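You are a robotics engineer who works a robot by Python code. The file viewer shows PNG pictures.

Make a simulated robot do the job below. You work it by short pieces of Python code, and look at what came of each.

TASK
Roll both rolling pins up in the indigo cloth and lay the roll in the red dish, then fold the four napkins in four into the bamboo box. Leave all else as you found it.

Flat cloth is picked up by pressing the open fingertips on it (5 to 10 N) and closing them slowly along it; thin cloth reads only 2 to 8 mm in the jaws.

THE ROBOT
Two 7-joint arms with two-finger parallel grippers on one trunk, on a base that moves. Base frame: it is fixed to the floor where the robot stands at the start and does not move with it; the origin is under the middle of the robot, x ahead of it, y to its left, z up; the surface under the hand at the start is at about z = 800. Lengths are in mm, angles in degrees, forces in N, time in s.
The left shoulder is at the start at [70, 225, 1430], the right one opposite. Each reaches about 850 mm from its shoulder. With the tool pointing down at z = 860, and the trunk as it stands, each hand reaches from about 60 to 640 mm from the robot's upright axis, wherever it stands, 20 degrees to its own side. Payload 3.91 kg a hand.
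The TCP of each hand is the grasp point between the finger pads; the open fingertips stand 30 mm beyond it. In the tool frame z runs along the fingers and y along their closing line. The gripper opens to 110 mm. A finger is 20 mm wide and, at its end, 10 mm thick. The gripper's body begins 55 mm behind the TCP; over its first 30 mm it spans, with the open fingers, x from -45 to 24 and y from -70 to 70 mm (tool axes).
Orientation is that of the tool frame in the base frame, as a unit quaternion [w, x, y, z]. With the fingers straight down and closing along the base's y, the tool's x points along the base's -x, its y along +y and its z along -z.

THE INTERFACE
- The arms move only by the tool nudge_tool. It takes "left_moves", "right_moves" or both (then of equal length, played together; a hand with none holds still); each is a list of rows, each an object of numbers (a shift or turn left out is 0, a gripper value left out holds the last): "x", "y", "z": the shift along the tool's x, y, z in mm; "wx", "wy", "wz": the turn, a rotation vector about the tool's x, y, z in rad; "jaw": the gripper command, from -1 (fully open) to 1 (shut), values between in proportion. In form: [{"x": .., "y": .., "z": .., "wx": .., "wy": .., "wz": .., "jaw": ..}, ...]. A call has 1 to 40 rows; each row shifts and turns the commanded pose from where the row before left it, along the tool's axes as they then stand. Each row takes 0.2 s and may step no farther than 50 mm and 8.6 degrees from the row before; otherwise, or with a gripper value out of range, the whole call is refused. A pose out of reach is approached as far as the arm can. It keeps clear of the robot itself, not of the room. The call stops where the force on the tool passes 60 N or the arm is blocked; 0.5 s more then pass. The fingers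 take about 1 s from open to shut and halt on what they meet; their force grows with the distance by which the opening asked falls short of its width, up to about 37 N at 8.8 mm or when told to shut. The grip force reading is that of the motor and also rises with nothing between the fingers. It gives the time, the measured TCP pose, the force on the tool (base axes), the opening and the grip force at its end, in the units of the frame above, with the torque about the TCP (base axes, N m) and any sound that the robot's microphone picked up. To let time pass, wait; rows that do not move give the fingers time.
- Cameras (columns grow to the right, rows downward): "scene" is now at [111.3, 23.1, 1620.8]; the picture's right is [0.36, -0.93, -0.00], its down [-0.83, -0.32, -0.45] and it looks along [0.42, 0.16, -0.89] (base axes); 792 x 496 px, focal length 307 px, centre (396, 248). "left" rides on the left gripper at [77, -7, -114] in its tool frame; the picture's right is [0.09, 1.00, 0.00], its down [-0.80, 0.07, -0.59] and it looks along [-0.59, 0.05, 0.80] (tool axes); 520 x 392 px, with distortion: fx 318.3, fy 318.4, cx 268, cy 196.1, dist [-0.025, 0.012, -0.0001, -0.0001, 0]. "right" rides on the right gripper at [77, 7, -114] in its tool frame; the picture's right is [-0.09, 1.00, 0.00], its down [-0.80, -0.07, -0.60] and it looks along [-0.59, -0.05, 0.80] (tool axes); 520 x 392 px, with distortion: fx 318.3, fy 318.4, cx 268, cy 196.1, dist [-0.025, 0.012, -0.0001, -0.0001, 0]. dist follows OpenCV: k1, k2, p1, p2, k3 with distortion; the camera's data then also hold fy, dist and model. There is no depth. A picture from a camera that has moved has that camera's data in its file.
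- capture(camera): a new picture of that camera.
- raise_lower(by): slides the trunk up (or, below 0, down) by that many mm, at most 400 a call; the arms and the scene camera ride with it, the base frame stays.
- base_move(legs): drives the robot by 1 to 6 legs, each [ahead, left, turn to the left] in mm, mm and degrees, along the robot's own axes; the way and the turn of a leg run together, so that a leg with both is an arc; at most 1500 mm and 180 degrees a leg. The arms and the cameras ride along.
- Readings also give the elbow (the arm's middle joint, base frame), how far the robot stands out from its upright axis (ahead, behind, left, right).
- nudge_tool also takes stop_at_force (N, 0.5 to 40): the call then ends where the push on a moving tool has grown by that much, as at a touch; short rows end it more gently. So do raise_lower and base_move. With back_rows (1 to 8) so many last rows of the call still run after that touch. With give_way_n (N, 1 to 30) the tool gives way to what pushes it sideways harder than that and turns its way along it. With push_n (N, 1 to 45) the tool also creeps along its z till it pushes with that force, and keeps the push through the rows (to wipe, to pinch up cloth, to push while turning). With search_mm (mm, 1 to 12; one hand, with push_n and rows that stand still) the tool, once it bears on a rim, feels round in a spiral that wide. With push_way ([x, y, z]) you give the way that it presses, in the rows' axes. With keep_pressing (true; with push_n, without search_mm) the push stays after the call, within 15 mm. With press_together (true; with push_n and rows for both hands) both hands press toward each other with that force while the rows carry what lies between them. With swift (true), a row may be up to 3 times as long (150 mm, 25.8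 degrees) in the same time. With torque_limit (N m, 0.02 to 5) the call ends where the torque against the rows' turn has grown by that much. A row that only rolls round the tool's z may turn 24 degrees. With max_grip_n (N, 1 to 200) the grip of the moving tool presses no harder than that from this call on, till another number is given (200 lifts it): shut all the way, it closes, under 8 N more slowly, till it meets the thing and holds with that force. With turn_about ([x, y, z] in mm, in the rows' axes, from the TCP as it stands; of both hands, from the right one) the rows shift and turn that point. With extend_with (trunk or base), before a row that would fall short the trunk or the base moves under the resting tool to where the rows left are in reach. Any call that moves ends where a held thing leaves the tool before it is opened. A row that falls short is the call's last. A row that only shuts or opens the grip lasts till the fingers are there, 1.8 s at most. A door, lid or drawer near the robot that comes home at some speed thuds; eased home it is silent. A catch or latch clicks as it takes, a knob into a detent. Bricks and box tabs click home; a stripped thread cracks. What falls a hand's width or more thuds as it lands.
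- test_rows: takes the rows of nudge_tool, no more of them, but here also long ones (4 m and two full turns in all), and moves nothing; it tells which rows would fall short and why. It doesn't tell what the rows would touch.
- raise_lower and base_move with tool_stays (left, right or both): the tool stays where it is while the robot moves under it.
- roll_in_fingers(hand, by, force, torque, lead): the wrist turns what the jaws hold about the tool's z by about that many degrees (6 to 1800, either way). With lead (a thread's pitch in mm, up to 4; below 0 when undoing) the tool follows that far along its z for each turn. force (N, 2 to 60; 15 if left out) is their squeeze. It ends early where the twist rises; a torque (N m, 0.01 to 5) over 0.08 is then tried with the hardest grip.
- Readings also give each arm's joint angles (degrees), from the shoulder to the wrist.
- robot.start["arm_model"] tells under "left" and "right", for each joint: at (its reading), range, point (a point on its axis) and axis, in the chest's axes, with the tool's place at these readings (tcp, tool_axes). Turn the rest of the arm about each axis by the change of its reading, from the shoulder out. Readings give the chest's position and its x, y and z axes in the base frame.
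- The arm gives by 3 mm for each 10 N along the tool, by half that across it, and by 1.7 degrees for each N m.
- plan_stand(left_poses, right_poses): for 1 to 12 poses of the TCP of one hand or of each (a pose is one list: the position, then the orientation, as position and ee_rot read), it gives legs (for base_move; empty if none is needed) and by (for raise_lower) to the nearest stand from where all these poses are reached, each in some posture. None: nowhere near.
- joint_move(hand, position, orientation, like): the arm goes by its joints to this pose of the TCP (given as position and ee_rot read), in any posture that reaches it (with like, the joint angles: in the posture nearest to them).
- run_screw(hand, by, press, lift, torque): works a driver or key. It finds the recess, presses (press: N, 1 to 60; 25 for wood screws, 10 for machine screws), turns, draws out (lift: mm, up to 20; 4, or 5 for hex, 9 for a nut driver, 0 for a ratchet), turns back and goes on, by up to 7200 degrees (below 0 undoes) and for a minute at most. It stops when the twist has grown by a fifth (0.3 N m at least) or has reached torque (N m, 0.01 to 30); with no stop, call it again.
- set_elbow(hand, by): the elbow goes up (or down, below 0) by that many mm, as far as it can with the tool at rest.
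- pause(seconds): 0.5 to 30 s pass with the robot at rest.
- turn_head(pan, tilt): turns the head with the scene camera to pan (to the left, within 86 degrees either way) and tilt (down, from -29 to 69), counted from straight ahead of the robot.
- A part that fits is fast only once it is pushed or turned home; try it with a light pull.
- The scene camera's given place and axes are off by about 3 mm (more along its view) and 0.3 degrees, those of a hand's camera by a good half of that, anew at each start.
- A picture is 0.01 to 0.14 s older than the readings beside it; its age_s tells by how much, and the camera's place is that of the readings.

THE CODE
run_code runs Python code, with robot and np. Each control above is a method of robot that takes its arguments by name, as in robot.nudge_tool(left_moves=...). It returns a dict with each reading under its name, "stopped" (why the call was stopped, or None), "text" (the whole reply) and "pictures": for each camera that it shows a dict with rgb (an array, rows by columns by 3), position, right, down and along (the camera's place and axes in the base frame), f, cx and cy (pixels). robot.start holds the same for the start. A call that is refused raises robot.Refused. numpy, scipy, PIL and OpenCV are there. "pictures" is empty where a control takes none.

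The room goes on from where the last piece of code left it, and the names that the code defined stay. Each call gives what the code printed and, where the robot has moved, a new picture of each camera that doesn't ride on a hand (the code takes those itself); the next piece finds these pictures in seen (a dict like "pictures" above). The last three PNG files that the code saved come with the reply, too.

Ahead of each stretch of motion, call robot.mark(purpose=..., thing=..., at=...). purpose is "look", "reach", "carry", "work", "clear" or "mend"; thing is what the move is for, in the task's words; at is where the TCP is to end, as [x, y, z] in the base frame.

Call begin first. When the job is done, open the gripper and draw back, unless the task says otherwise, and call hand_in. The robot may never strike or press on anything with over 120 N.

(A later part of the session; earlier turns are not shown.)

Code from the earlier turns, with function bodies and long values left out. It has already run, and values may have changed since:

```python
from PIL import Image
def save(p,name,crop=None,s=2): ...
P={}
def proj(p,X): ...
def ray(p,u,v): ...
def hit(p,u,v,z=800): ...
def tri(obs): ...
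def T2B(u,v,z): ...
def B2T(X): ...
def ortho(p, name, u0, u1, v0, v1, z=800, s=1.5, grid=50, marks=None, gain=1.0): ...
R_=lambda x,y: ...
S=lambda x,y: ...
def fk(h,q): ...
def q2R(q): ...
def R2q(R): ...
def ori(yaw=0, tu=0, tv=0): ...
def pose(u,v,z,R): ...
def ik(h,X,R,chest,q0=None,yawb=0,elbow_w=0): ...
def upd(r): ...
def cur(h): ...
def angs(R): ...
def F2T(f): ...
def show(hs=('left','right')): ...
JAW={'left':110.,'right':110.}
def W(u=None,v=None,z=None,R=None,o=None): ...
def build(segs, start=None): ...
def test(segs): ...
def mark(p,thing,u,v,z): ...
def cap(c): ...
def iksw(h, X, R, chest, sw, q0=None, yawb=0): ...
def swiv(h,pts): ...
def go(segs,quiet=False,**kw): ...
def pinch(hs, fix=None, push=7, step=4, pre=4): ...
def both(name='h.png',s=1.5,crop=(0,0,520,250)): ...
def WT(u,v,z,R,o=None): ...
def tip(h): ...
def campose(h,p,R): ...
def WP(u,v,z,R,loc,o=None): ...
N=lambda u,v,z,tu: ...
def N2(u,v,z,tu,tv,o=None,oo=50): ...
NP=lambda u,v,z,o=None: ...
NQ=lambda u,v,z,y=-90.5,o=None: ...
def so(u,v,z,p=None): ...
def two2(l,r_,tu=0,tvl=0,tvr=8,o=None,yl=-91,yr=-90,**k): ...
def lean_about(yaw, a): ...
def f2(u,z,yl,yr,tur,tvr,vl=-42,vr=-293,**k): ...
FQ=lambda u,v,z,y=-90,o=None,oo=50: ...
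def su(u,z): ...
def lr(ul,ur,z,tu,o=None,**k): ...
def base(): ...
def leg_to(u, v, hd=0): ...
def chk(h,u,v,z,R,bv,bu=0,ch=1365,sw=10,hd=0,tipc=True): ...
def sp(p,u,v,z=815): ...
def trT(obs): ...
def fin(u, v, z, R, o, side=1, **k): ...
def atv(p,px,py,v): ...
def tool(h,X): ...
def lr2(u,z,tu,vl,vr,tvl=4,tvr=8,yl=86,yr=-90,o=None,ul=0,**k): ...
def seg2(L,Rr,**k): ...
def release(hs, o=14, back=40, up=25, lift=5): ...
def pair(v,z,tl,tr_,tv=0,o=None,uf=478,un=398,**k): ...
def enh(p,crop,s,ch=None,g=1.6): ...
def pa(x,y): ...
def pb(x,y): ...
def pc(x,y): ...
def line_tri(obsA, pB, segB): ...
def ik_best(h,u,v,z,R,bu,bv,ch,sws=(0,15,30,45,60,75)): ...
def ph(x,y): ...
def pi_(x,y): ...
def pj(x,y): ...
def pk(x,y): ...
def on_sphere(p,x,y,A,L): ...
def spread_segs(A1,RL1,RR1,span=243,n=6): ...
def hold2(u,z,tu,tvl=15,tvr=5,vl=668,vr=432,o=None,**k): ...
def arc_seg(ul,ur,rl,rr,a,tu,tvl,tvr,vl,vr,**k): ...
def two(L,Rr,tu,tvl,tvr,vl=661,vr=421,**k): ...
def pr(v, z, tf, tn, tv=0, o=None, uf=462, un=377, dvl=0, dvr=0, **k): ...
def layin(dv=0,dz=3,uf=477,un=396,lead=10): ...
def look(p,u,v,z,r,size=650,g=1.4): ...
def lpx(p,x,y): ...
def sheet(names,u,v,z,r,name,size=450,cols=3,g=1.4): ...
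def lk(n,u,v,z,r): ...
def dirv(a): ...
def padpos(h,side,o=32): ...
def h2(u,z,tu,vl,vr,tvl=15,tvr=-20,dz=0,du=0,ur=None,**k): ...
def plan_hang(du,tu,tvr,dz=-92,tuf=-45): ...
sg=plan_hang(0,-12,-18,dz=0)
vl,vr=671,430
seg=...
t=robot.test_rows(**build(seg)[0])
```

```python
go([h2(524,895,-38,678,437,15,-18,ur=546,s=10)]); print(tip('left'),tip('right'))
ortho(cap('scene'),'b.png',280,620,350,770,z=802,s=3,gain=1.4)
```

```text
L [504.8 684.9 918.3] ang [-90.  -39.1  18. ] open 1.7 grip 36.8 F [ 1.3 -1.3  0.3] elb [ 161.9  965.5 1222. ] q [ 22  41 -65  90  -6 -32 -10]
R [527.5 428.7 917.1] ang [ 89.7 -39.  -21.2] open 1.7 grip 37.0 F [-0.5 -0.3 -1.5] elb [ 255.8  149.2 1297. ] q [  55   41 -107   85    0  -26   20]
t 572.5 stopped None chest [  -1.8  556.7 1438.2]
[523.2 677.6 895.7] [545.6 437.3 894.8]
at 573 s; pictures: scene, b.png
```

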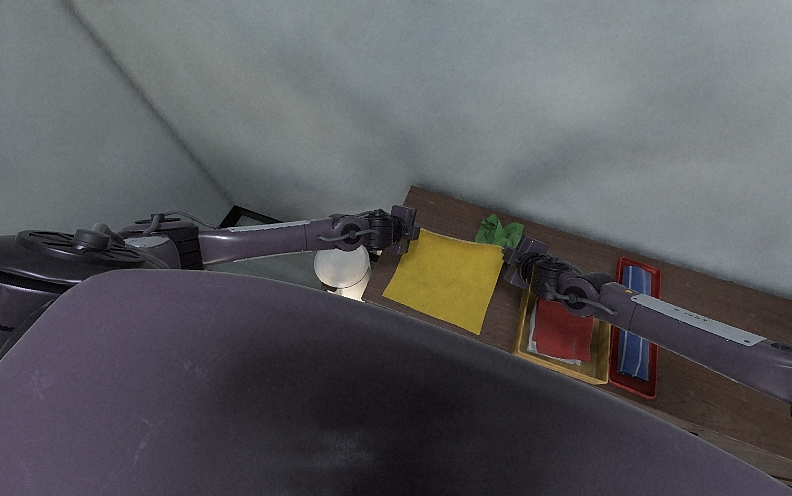

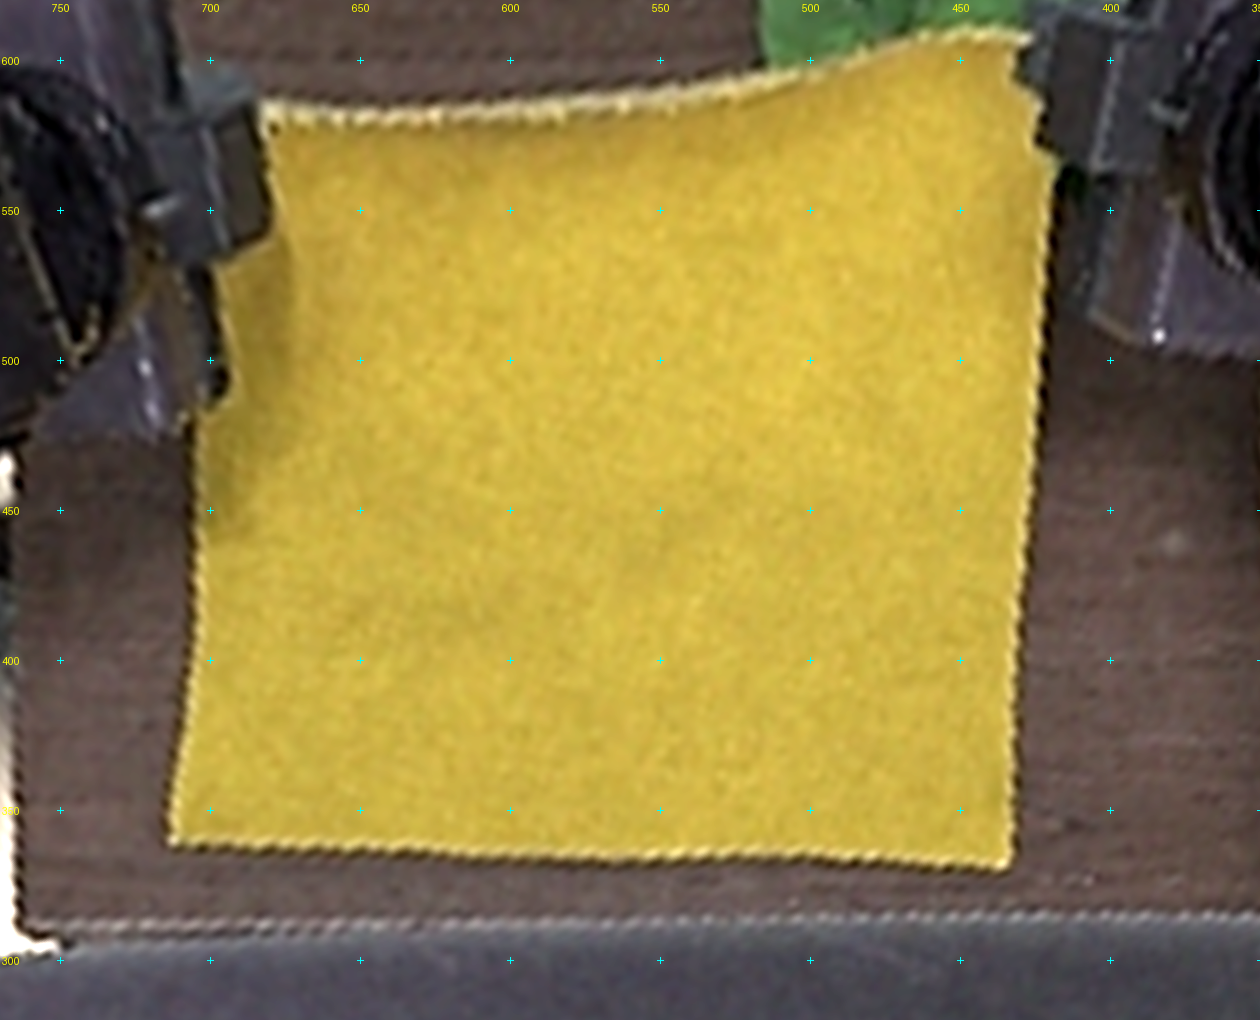

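```python
def two2(L,Rr,tu,tvl=17,tvr=-19,**k):
    return dict(left=WT(L[0],L[1],L[2],ori(-90,tu,tvl)),right=WT(Rr[0],Rr[1],Rr[2],ori(90,tu,tvr)),**k)
seg=[two2((492,683,909),(490,440,918),-38,s=22),two2((461,686,906),(440,443,916),-39,s=20),two2((410,691,855),(385,448,862),-42,s=20),two2((380,693,827),(351,451,828),-45,s=16)]
t=robot.test_rows(**build(seg+[two2((366,694,815),(337,452,815),-45)])[0]); print(t['text'][:300])
if 'short' not in t['text']:
    mark('work','yellow napkin, first fold',330,573,835)
    go(seg); print(tip('left'),tip('right'))
    both('a.png',1.3,(0,0,520,300))
    ortho(cap('scene'),'b.png',280,620,350,770,z=802,s=3,gain=1.4)
```

```text
every row is in reach
L [358.9 701.3 847.6] ang [-90.3 -46.1  21.2] open 1.7 grip 36.8 F [ 0.9 -2.1  1.7] elb [  89.7  976.5 1211. ] q [  6  44 -78  90  30 -20 -24]
R [329.7 441.4 847.4] ang [ 90.6 -46.7 -24.1] open 1.7 grip 36.8 F [-0.1  1.1 -0.7] elb [ 191.7  159.8 1228. ] q [  34   38 -124   88   48  -32   -4]
t 576.0 stopped None chest [  -4.3  557.  1437.9]
[379.7 693.5 827.5] [350.6 450.2 827.7]
at 576 s; pictures: scene, a.png, b.png
```

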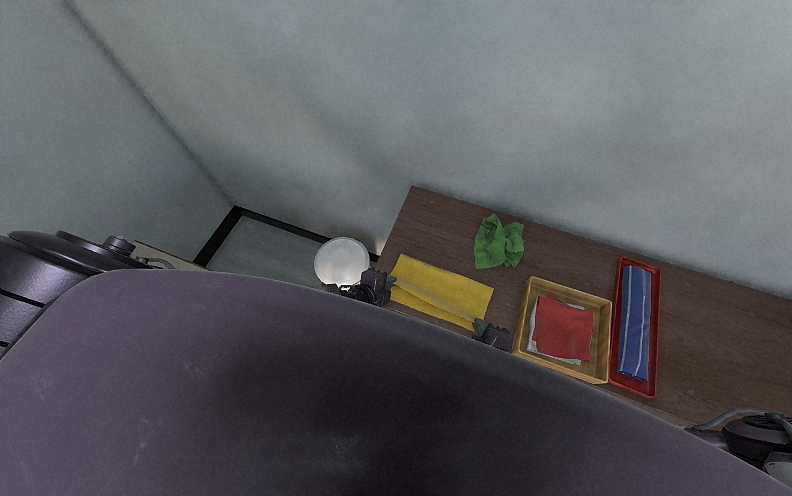

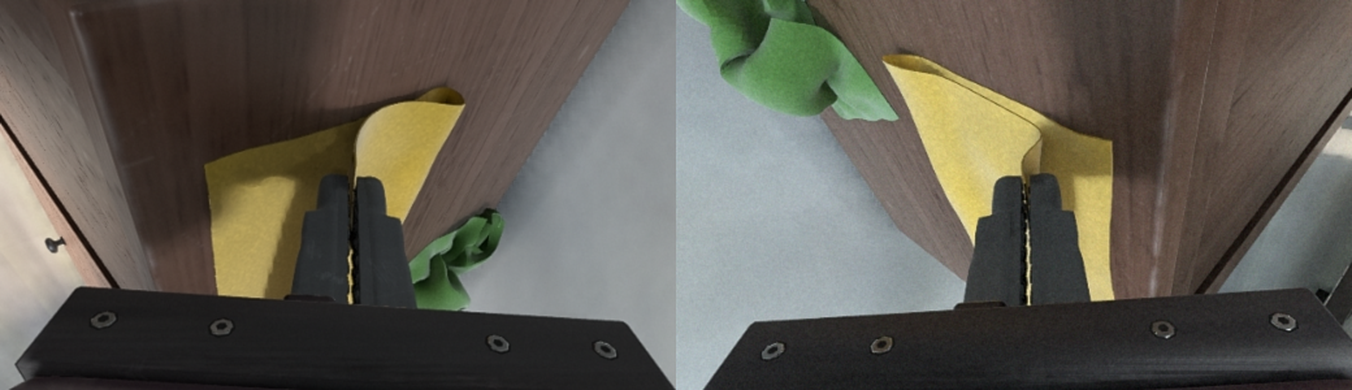

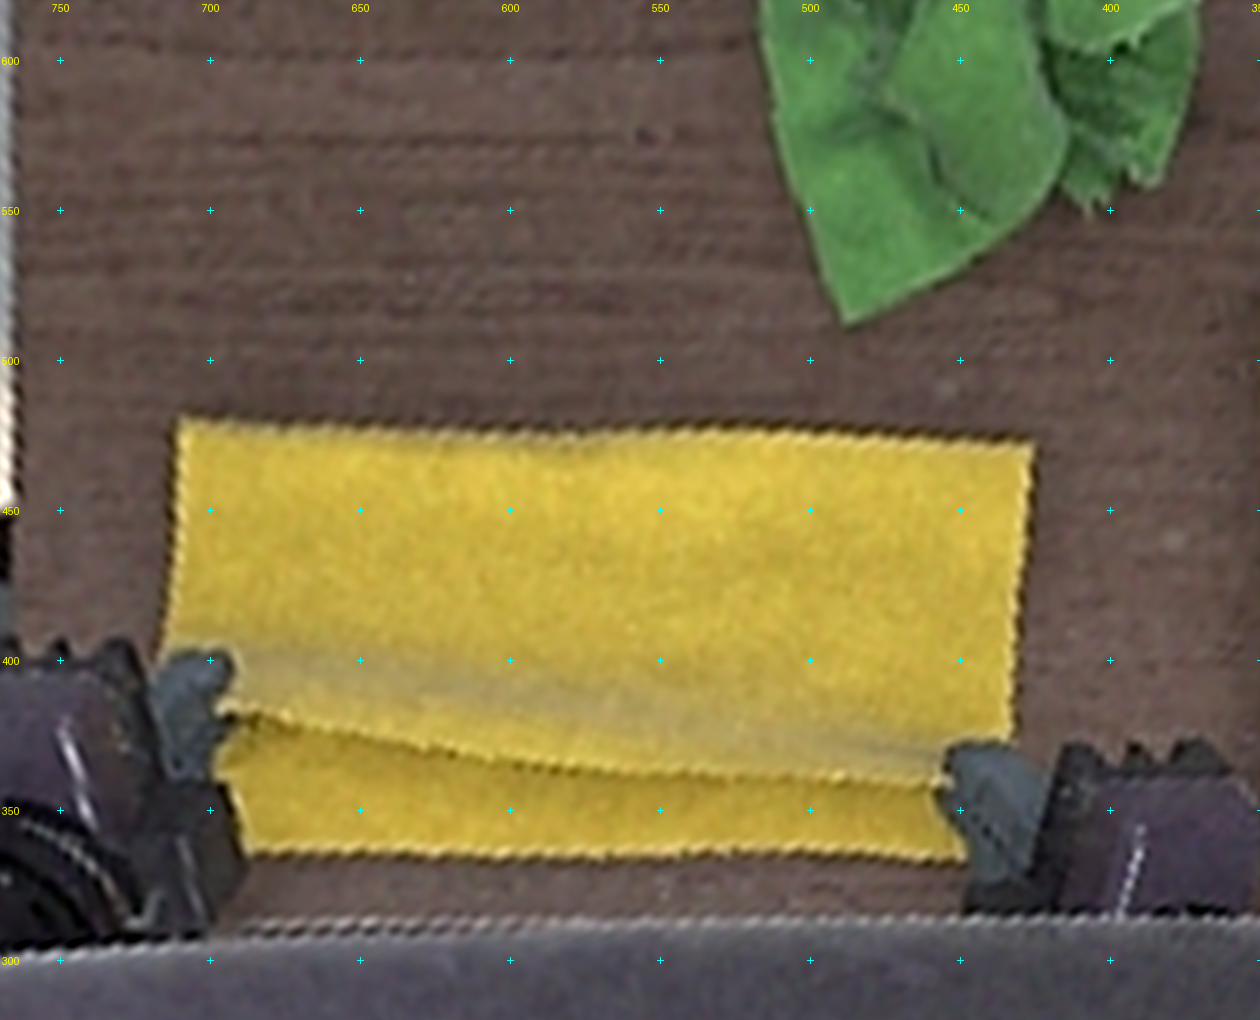

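```python
go([two2((364,694,816),(335,452,815),-45,s=9)],quiet=True)
rel=release(['left','right'])
t=robot.test_rows(**build(rel)[0]); print(t['text'][:300])
if 'short' not in t['text']:
    mark('clear','yellow napkin',305,573,890)
    go(rel)
    both('a.png',1.3,(0,0,520,300))
    ortho(cap('scene'),'b.png',280,620,350,770,z=804,s=3,gain=1.4)
    a=ortho(P['left'],None,300,500,560,740,803,3.5,20,gain=1.3); b=ortho(P['right'],None,300,500,400,580,803,3.5,20,gain=1.3)
    im=Image.new('RGB',(a.width*2,a.height));im.paste(a,(0,0));im.paste(b,(a.width,0));im.save('c.png')
```

```text
every row is in reach
L [315.7 712.5 892.5] ang [-89.6 -46.   21.2] open 13.9 grip 0.1 F [ 2.9 -1.8  0.2] elb [  68.4 1007.3 1241. ] q [  0  52 -78 103  36 -23 -28]
R [287.9 431.5 890.8] ang [ 89.7 -46.3 -24. ] open 13.9 grip 0.1 F [-1.1  1.  -1.2] elb [ 170.7  130.9 1243. ] q [  32   45 -124  101   55  -33  -14]
t 579.0 stopped None chest [  -4.2  556.9 1438.8]
at 579 s; pictures: scene, a.png, b.png, c.png
```

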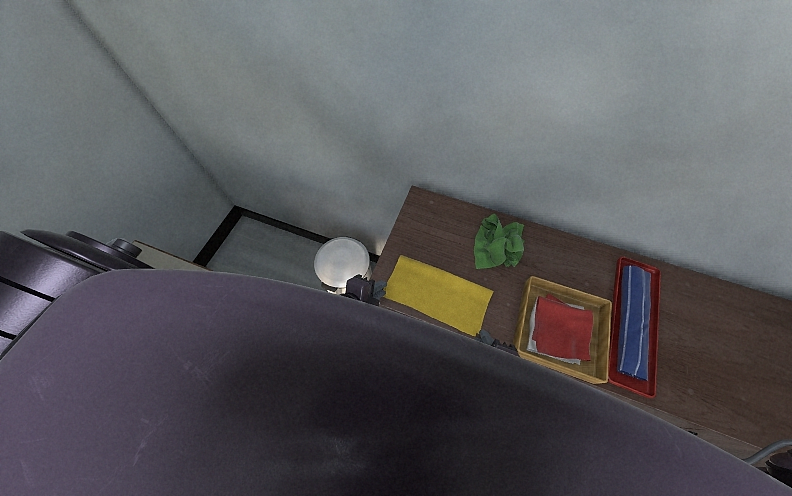

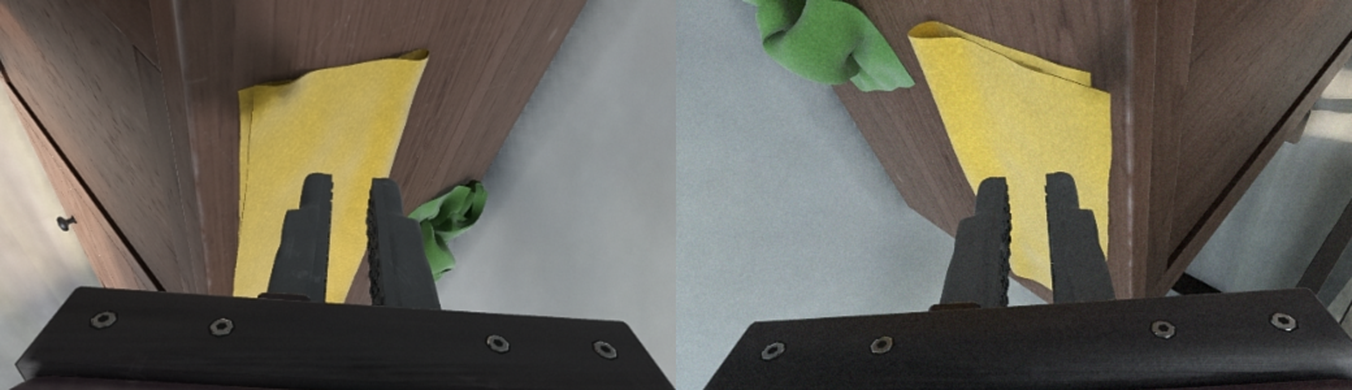

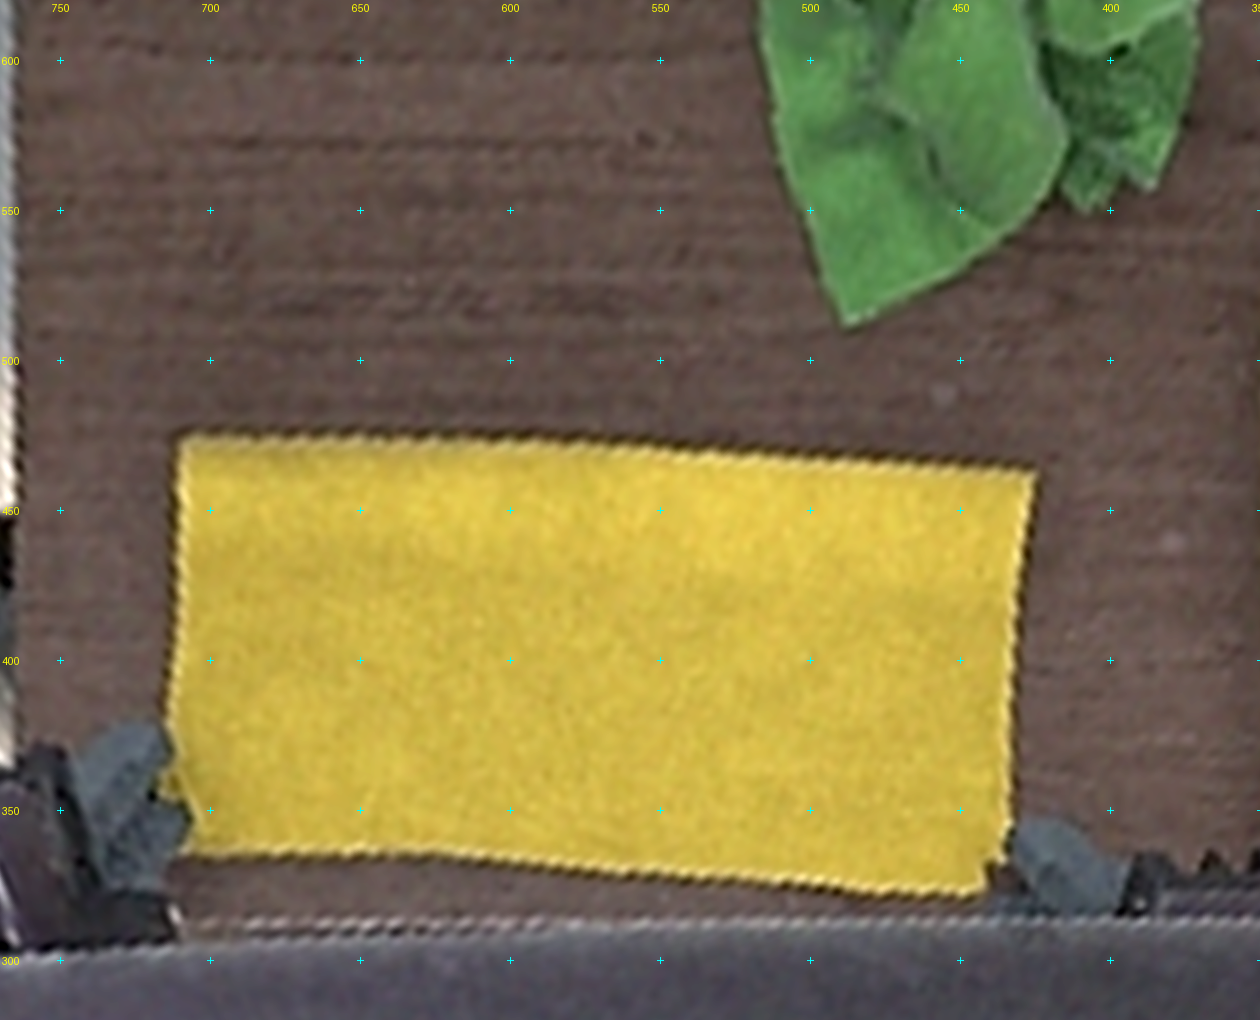

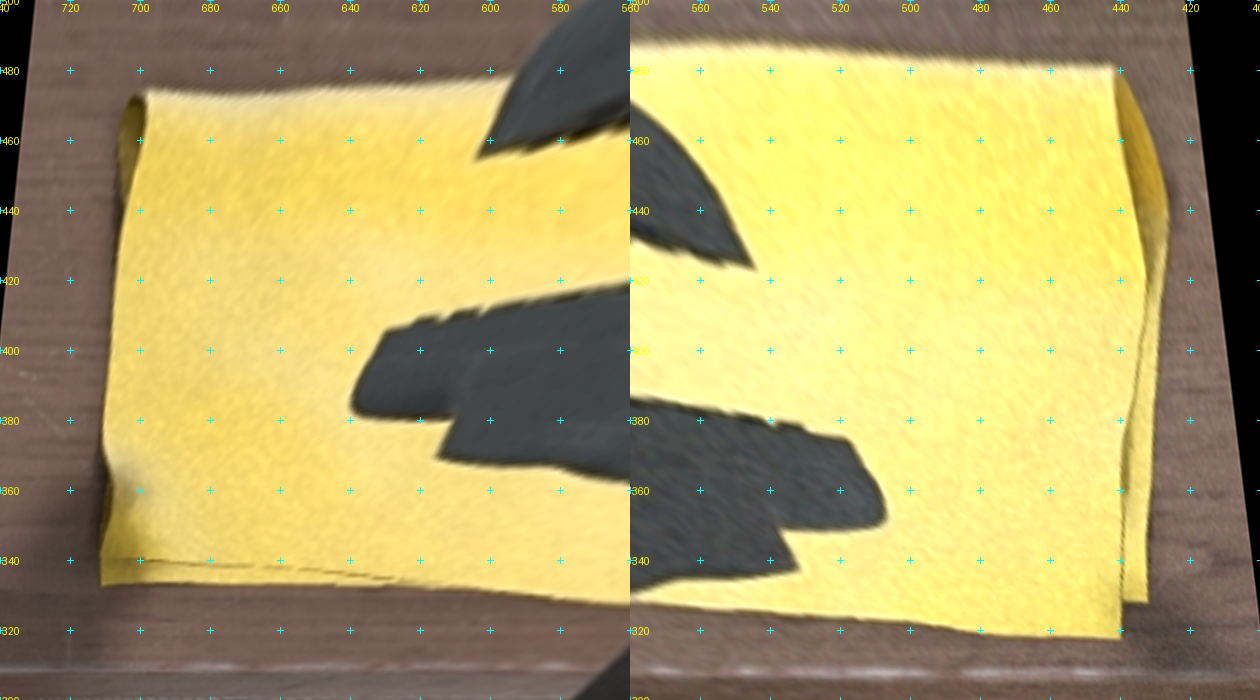

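```python
def pr2(F,N,z,tf,tn,o=None,yaw=0,tv=0,dzn=1,**k):
    return dict(right=WT(F[0],F[1],z,ori(yaw,tf,tv),o),left=WT(N[0],N[1],z+dzn,ori(yaw,tn,tv),o),**k)
seg=[dict(left=WT(350,655,880,ori(-47,-34,10),40),right=WT(390,490,885,ori(43,-20,-10),40),s=35),pr2((441,555),(357,592),860,4,-24,60,-3,s=35),pr2((443,567),(358,572),826,4,-24,60,-3,s=20)]
t=robot.test_rows(**build(seg+[pr2((443,567),(358,572),800,4,-24,60,-3)])[0]); print(len(build(seg)[0]['left_moves']),t['text'][:900])
if 'short' not in t['text']:
    mark('reach','yellow napkin, middle line',398,570,833)
    go(seg); print(tip('left'),tip('right'))
    both('a.png',1.3,(0,0,520,300))
    a=ortho(P['left'],None,300,500,410,730,804,3,20); b=ortho(P['right'],None,360,500,410,730,804,3,20)
    im=Image.new('RGB',(a.width,a.height+b.height));im.paste(b,(0,0));im.paste(a,(0,b.height));im.save('b.png')
```

```text
16 every row is in reach
L [345.  572.2 855. ] ang [ -3.1 -24.4   0.2] open 59.7 grip 0.1 F [1.5 0.4 1.4] elb [  59.1  834.6 1143. ] q [ -3  13 -60  87  32 -57  28]
R [444.7 567.4 856. ] ang [-3.4  3.7  0.2] open 59.7 grip 0.0 F [-0.2 -1.  -1.2] elb [ 230.1  361.3 1191. ] q [ 31  -3 -44  44 -53 -63  92]
t 582.8 stopped None chest [  -2.8  557.3 1438.8]
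[357.4 572.1 827.7] [442.8 567.3 826.1]
at 583 s; pictures: scene, a.png, b.png
```

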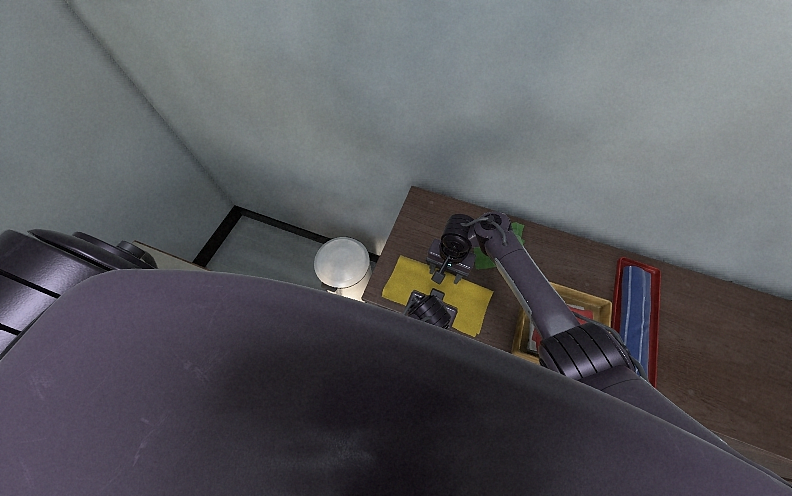

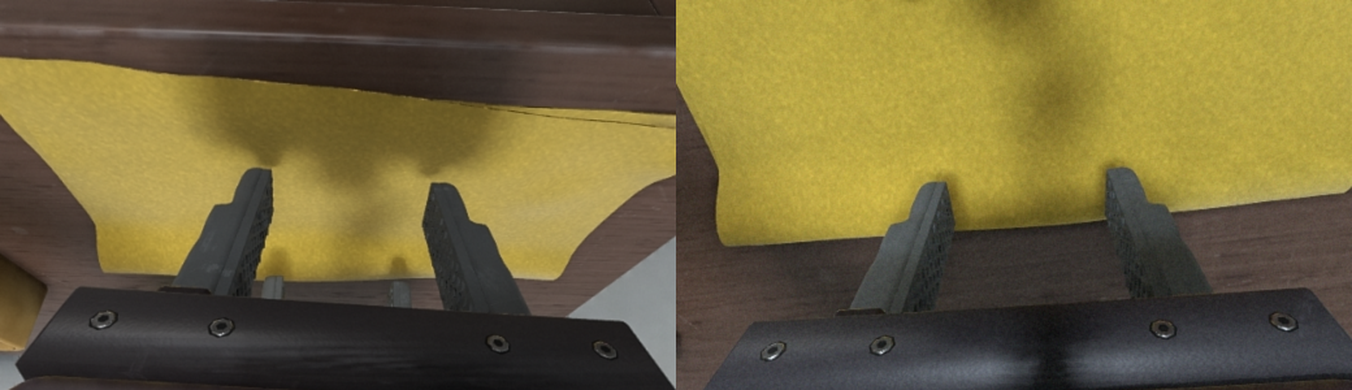

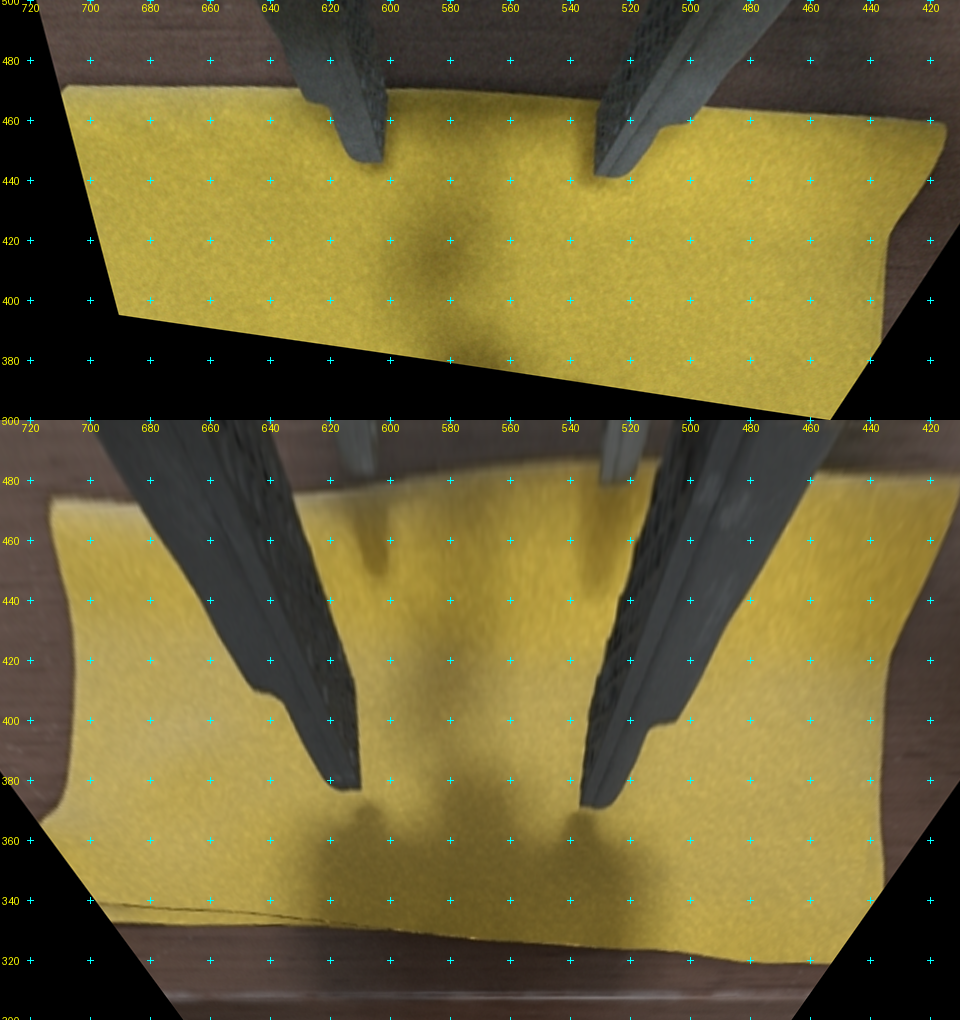

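```python
go([pr2((443,567),(360,571.5),805,4,-24,60,-3,dzn=4,s=11)],quiet=True)
pinch(['left','right'],push=8,step=5,pre=3); print(tip('left'),tip('right'))
both('a.png',1.3,(0,0,520,300))
a=ortho(P['left'],None,300,500,410,730,804,3,20); b=ortho(P['right'],None,360,500,410,730,804,3,20)
im=Image.new('RGB',(a.width,a.height+b.height));im.paste(b,(0,0));im.paste(a,(0,b.height));im.save('b.png')
```

```text
[]
L [352.3 570.6 833.1] ang [ -3.1 -24.3   0.5] open 5.9 grip 6.2 F [ 3.1  0.6 10.1] elb [  62.1  821.9 1141. ] q [ -2  11 -57  81  28 -53  30]
R [445.9 567.4 831.9] ang [-2.6  3.9 -0.2] open 1.7 grip 37.1 F [-1.3 -2.2  7.2] elb [ 237.2  373.3 1198. ] q [ 33  -5 -46  36 -46 -58  86]
t 592.4 stopped None chest [  -5.   556.9 1438.9]
[364.7 570.4 805.8] [443.8 567.5 802. ]
at 592 s; pictures: scene, a.png, b.png
```

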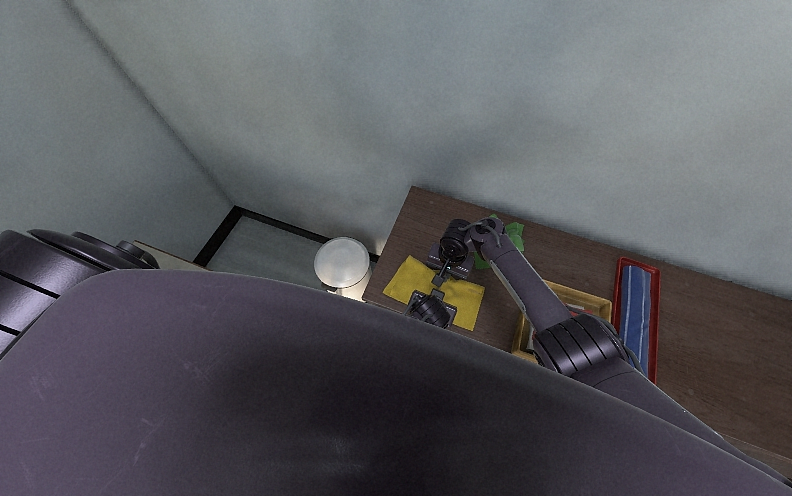

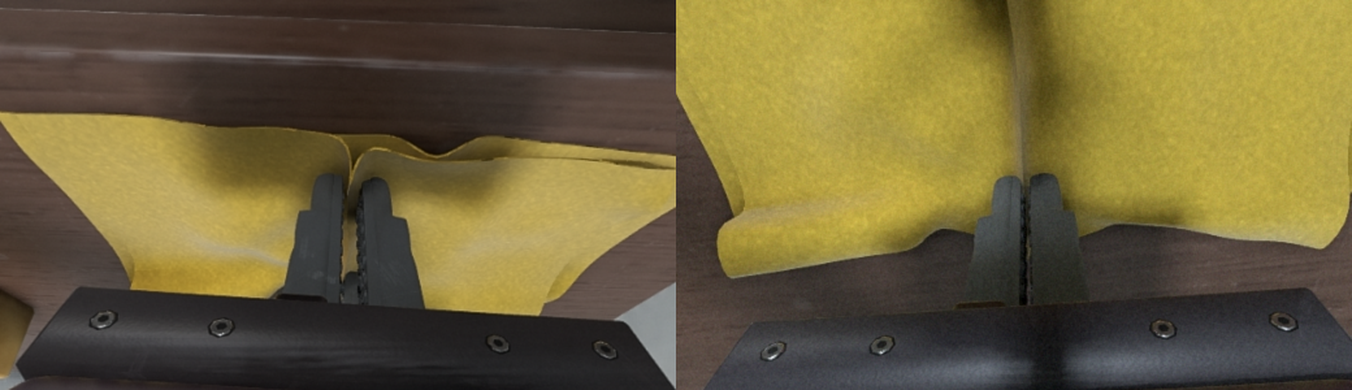

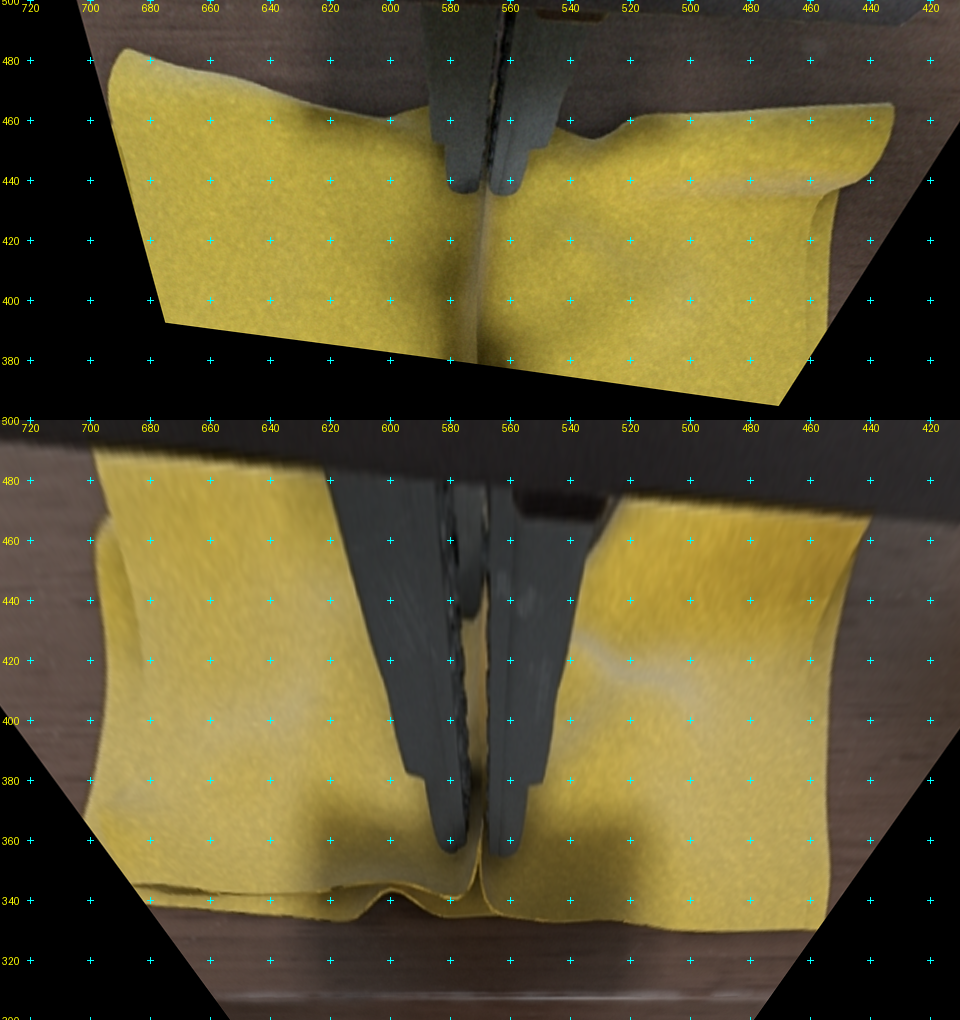

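```python
enh(P['left'],(200,70,400,235),6,g=1.5).save('a.png'); enh(P['right'],(170,70,370,235),6,g=1.3).save('b.png')
```

```text
at 592 s; pictures: a.png, b.png
```

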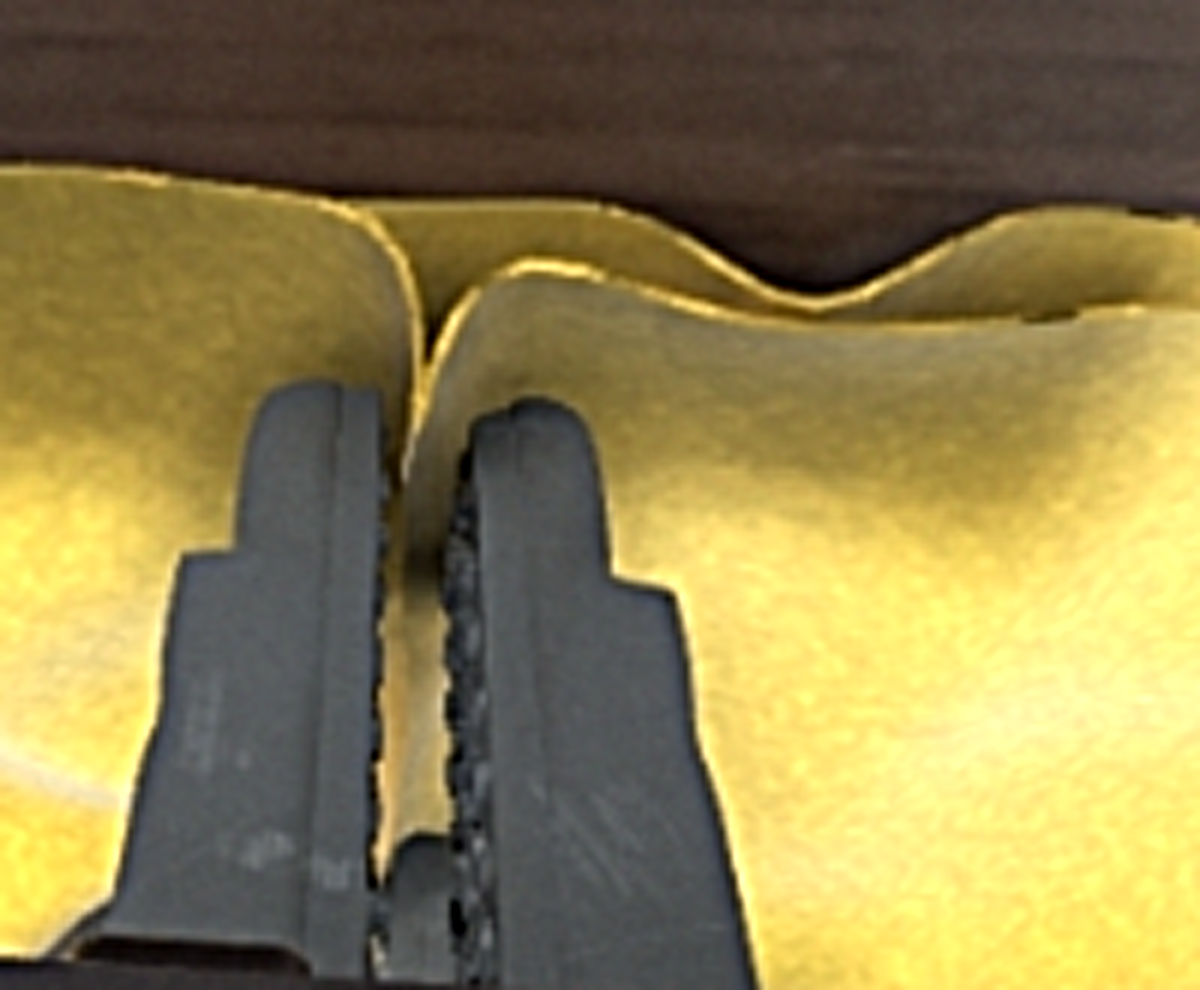

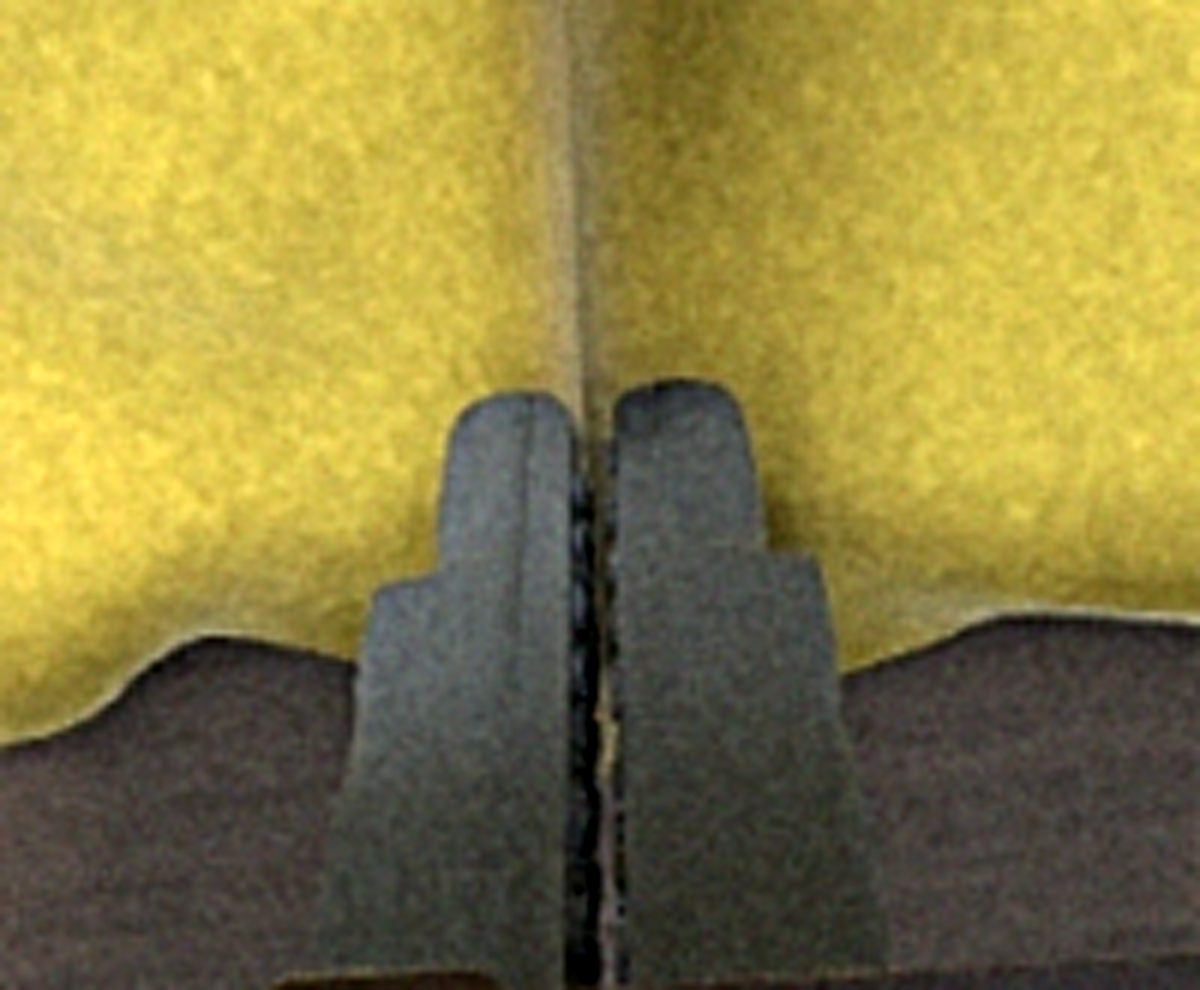

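```python
mark('mend','yellow napkin, middle line',398,570,833)
rows=[dict(jaw=float(1-2*o/110)) for o in (14,24,34,44)]
r=upd(robot.nudge_tool(left_moves=rows,right_moves=rows,push_n=5)); JAW['left']=JAW['right']=44
go([pr2((443,567),(360,571),812,4,-24,44,-3,dzn=4,n=1),pr2((443,567),(359,571),816,4,-24,78,-3,dzn=4,n=3)]); print(tip('left'),tip('right'))
both('a.png',1.3,(0,0,520,300))
a=ortho(P['left'],None,300,500,410,730,804,3,20); b=ortho(P['right'],None,360,500,410,730,804,3,20)
im=Image.new('RGB',(a.width,a.height+b.height));im.paste(b,(0,0));im.paste(a,(0,b.height));im.save('b.png')
```

```text
L [345.4 571.9 845.2] ang [ -3.2 -23.8   0.1] open 77.9 grip 0.1 F [ 0.8 -0.8 -0.7] elb [  58.1  828.6 1142. ] q [ -3  12 -58  84  31 -56  28]
R [444.3 566.2 843. ] ang [-2.7  4.4  0.1] open 78.2 grip 0.1 F [ 1.2  0.7 -2.2] elb [ 233.   366.9 1194. ] q [ 32  -4 -44  40 -50 -61  88]
t 601.1 stopped None chest [  -2.8  557.  1438.8]
[357.5 571.8 817.8] [442.1 566.2 813.1]
at 601 s; pictures: scene, a.png, b.png
```

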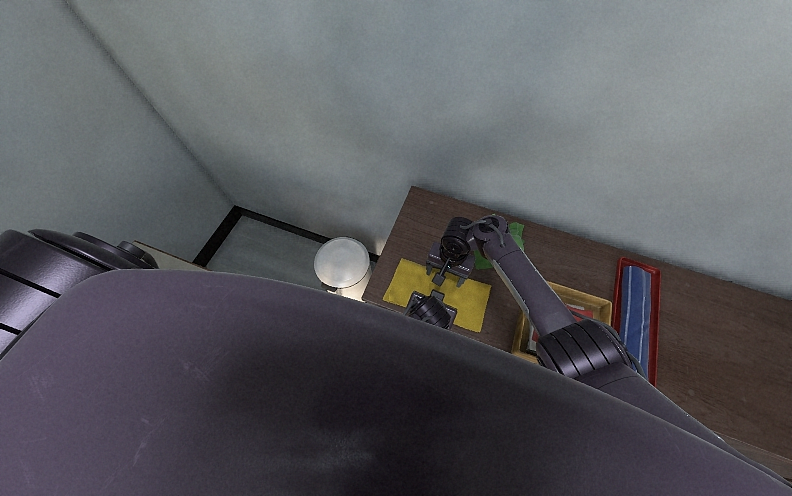

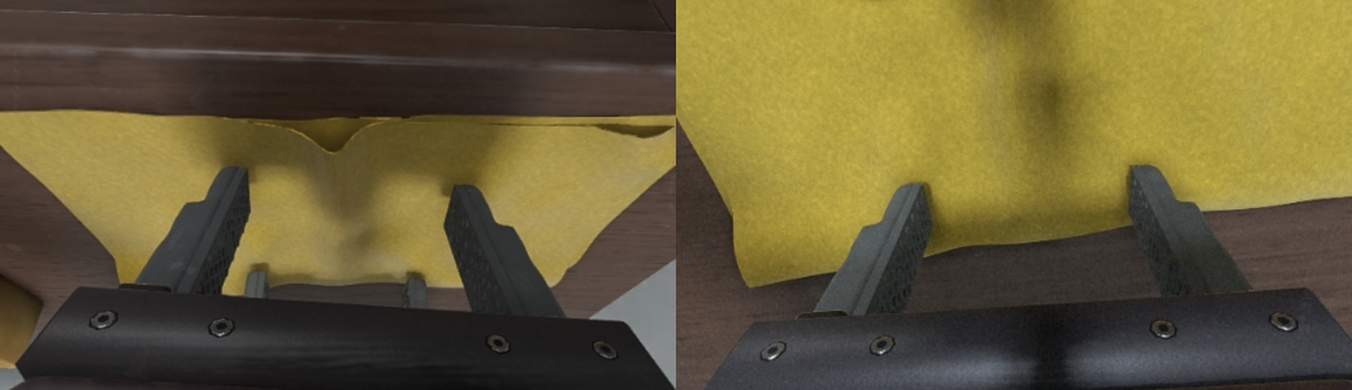

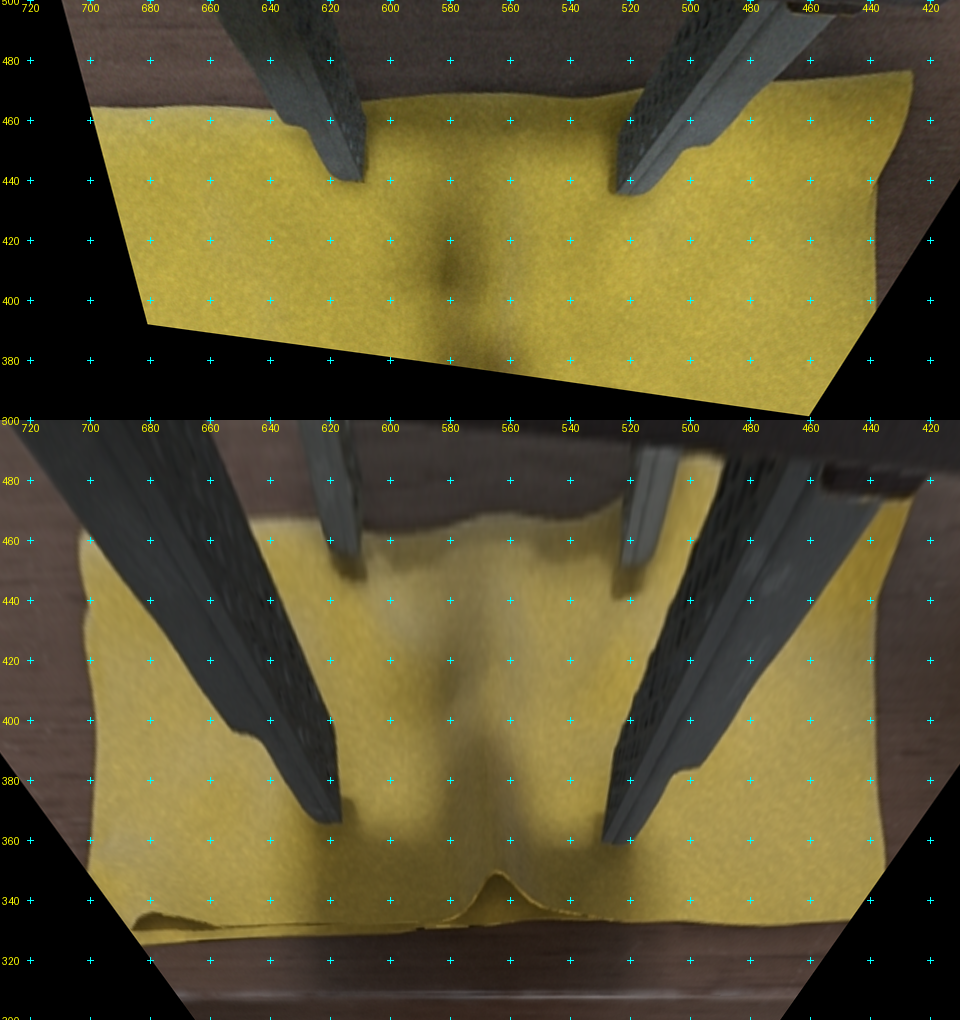

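```python
go([pr2((443,567),(359,567.5),804,4,-24,78,0,dzn=4,n=2)],quiet=True)
def jawrows(seq): return [dict(jaw=float(1-2*o/110)) for o in seq]
rows=jawrows([78,78,78,74,70,66,62,58])
r=upd(robot.nudge_tool(left_moves=rows,right_moves=rows,push_n=10)); JAW['left']=JAW['right']=58; show()
both('a.png',1.3,(0,0,520,300))
enh(P['left'],(140,50,400,235),4.8,g=1.5).save('b.png')
```

```text
L [349.6 565.9 833.1] ang [ -0.1 -24.7   0.1] open 57.8 grip 0.3 F [ 1.5  0.1 12.5] elb [  59.   815.3 1140. ] q [ -3  10 -57  80  31 -53  31]
R [445.7 568.6 831.8] ang [-0.1  3.2 -0. ] open 58.1 grip 0.4 F [-0.3 -0.   8.1] elb [ 236.8  371.3 1197. ] q [ 33  -5 -47  37 -46 -58  84]
t 604.1 stopped None chest [  -5.2  557.  1438.9]
at 604 s; pictures: scene, a.png, b.png
```

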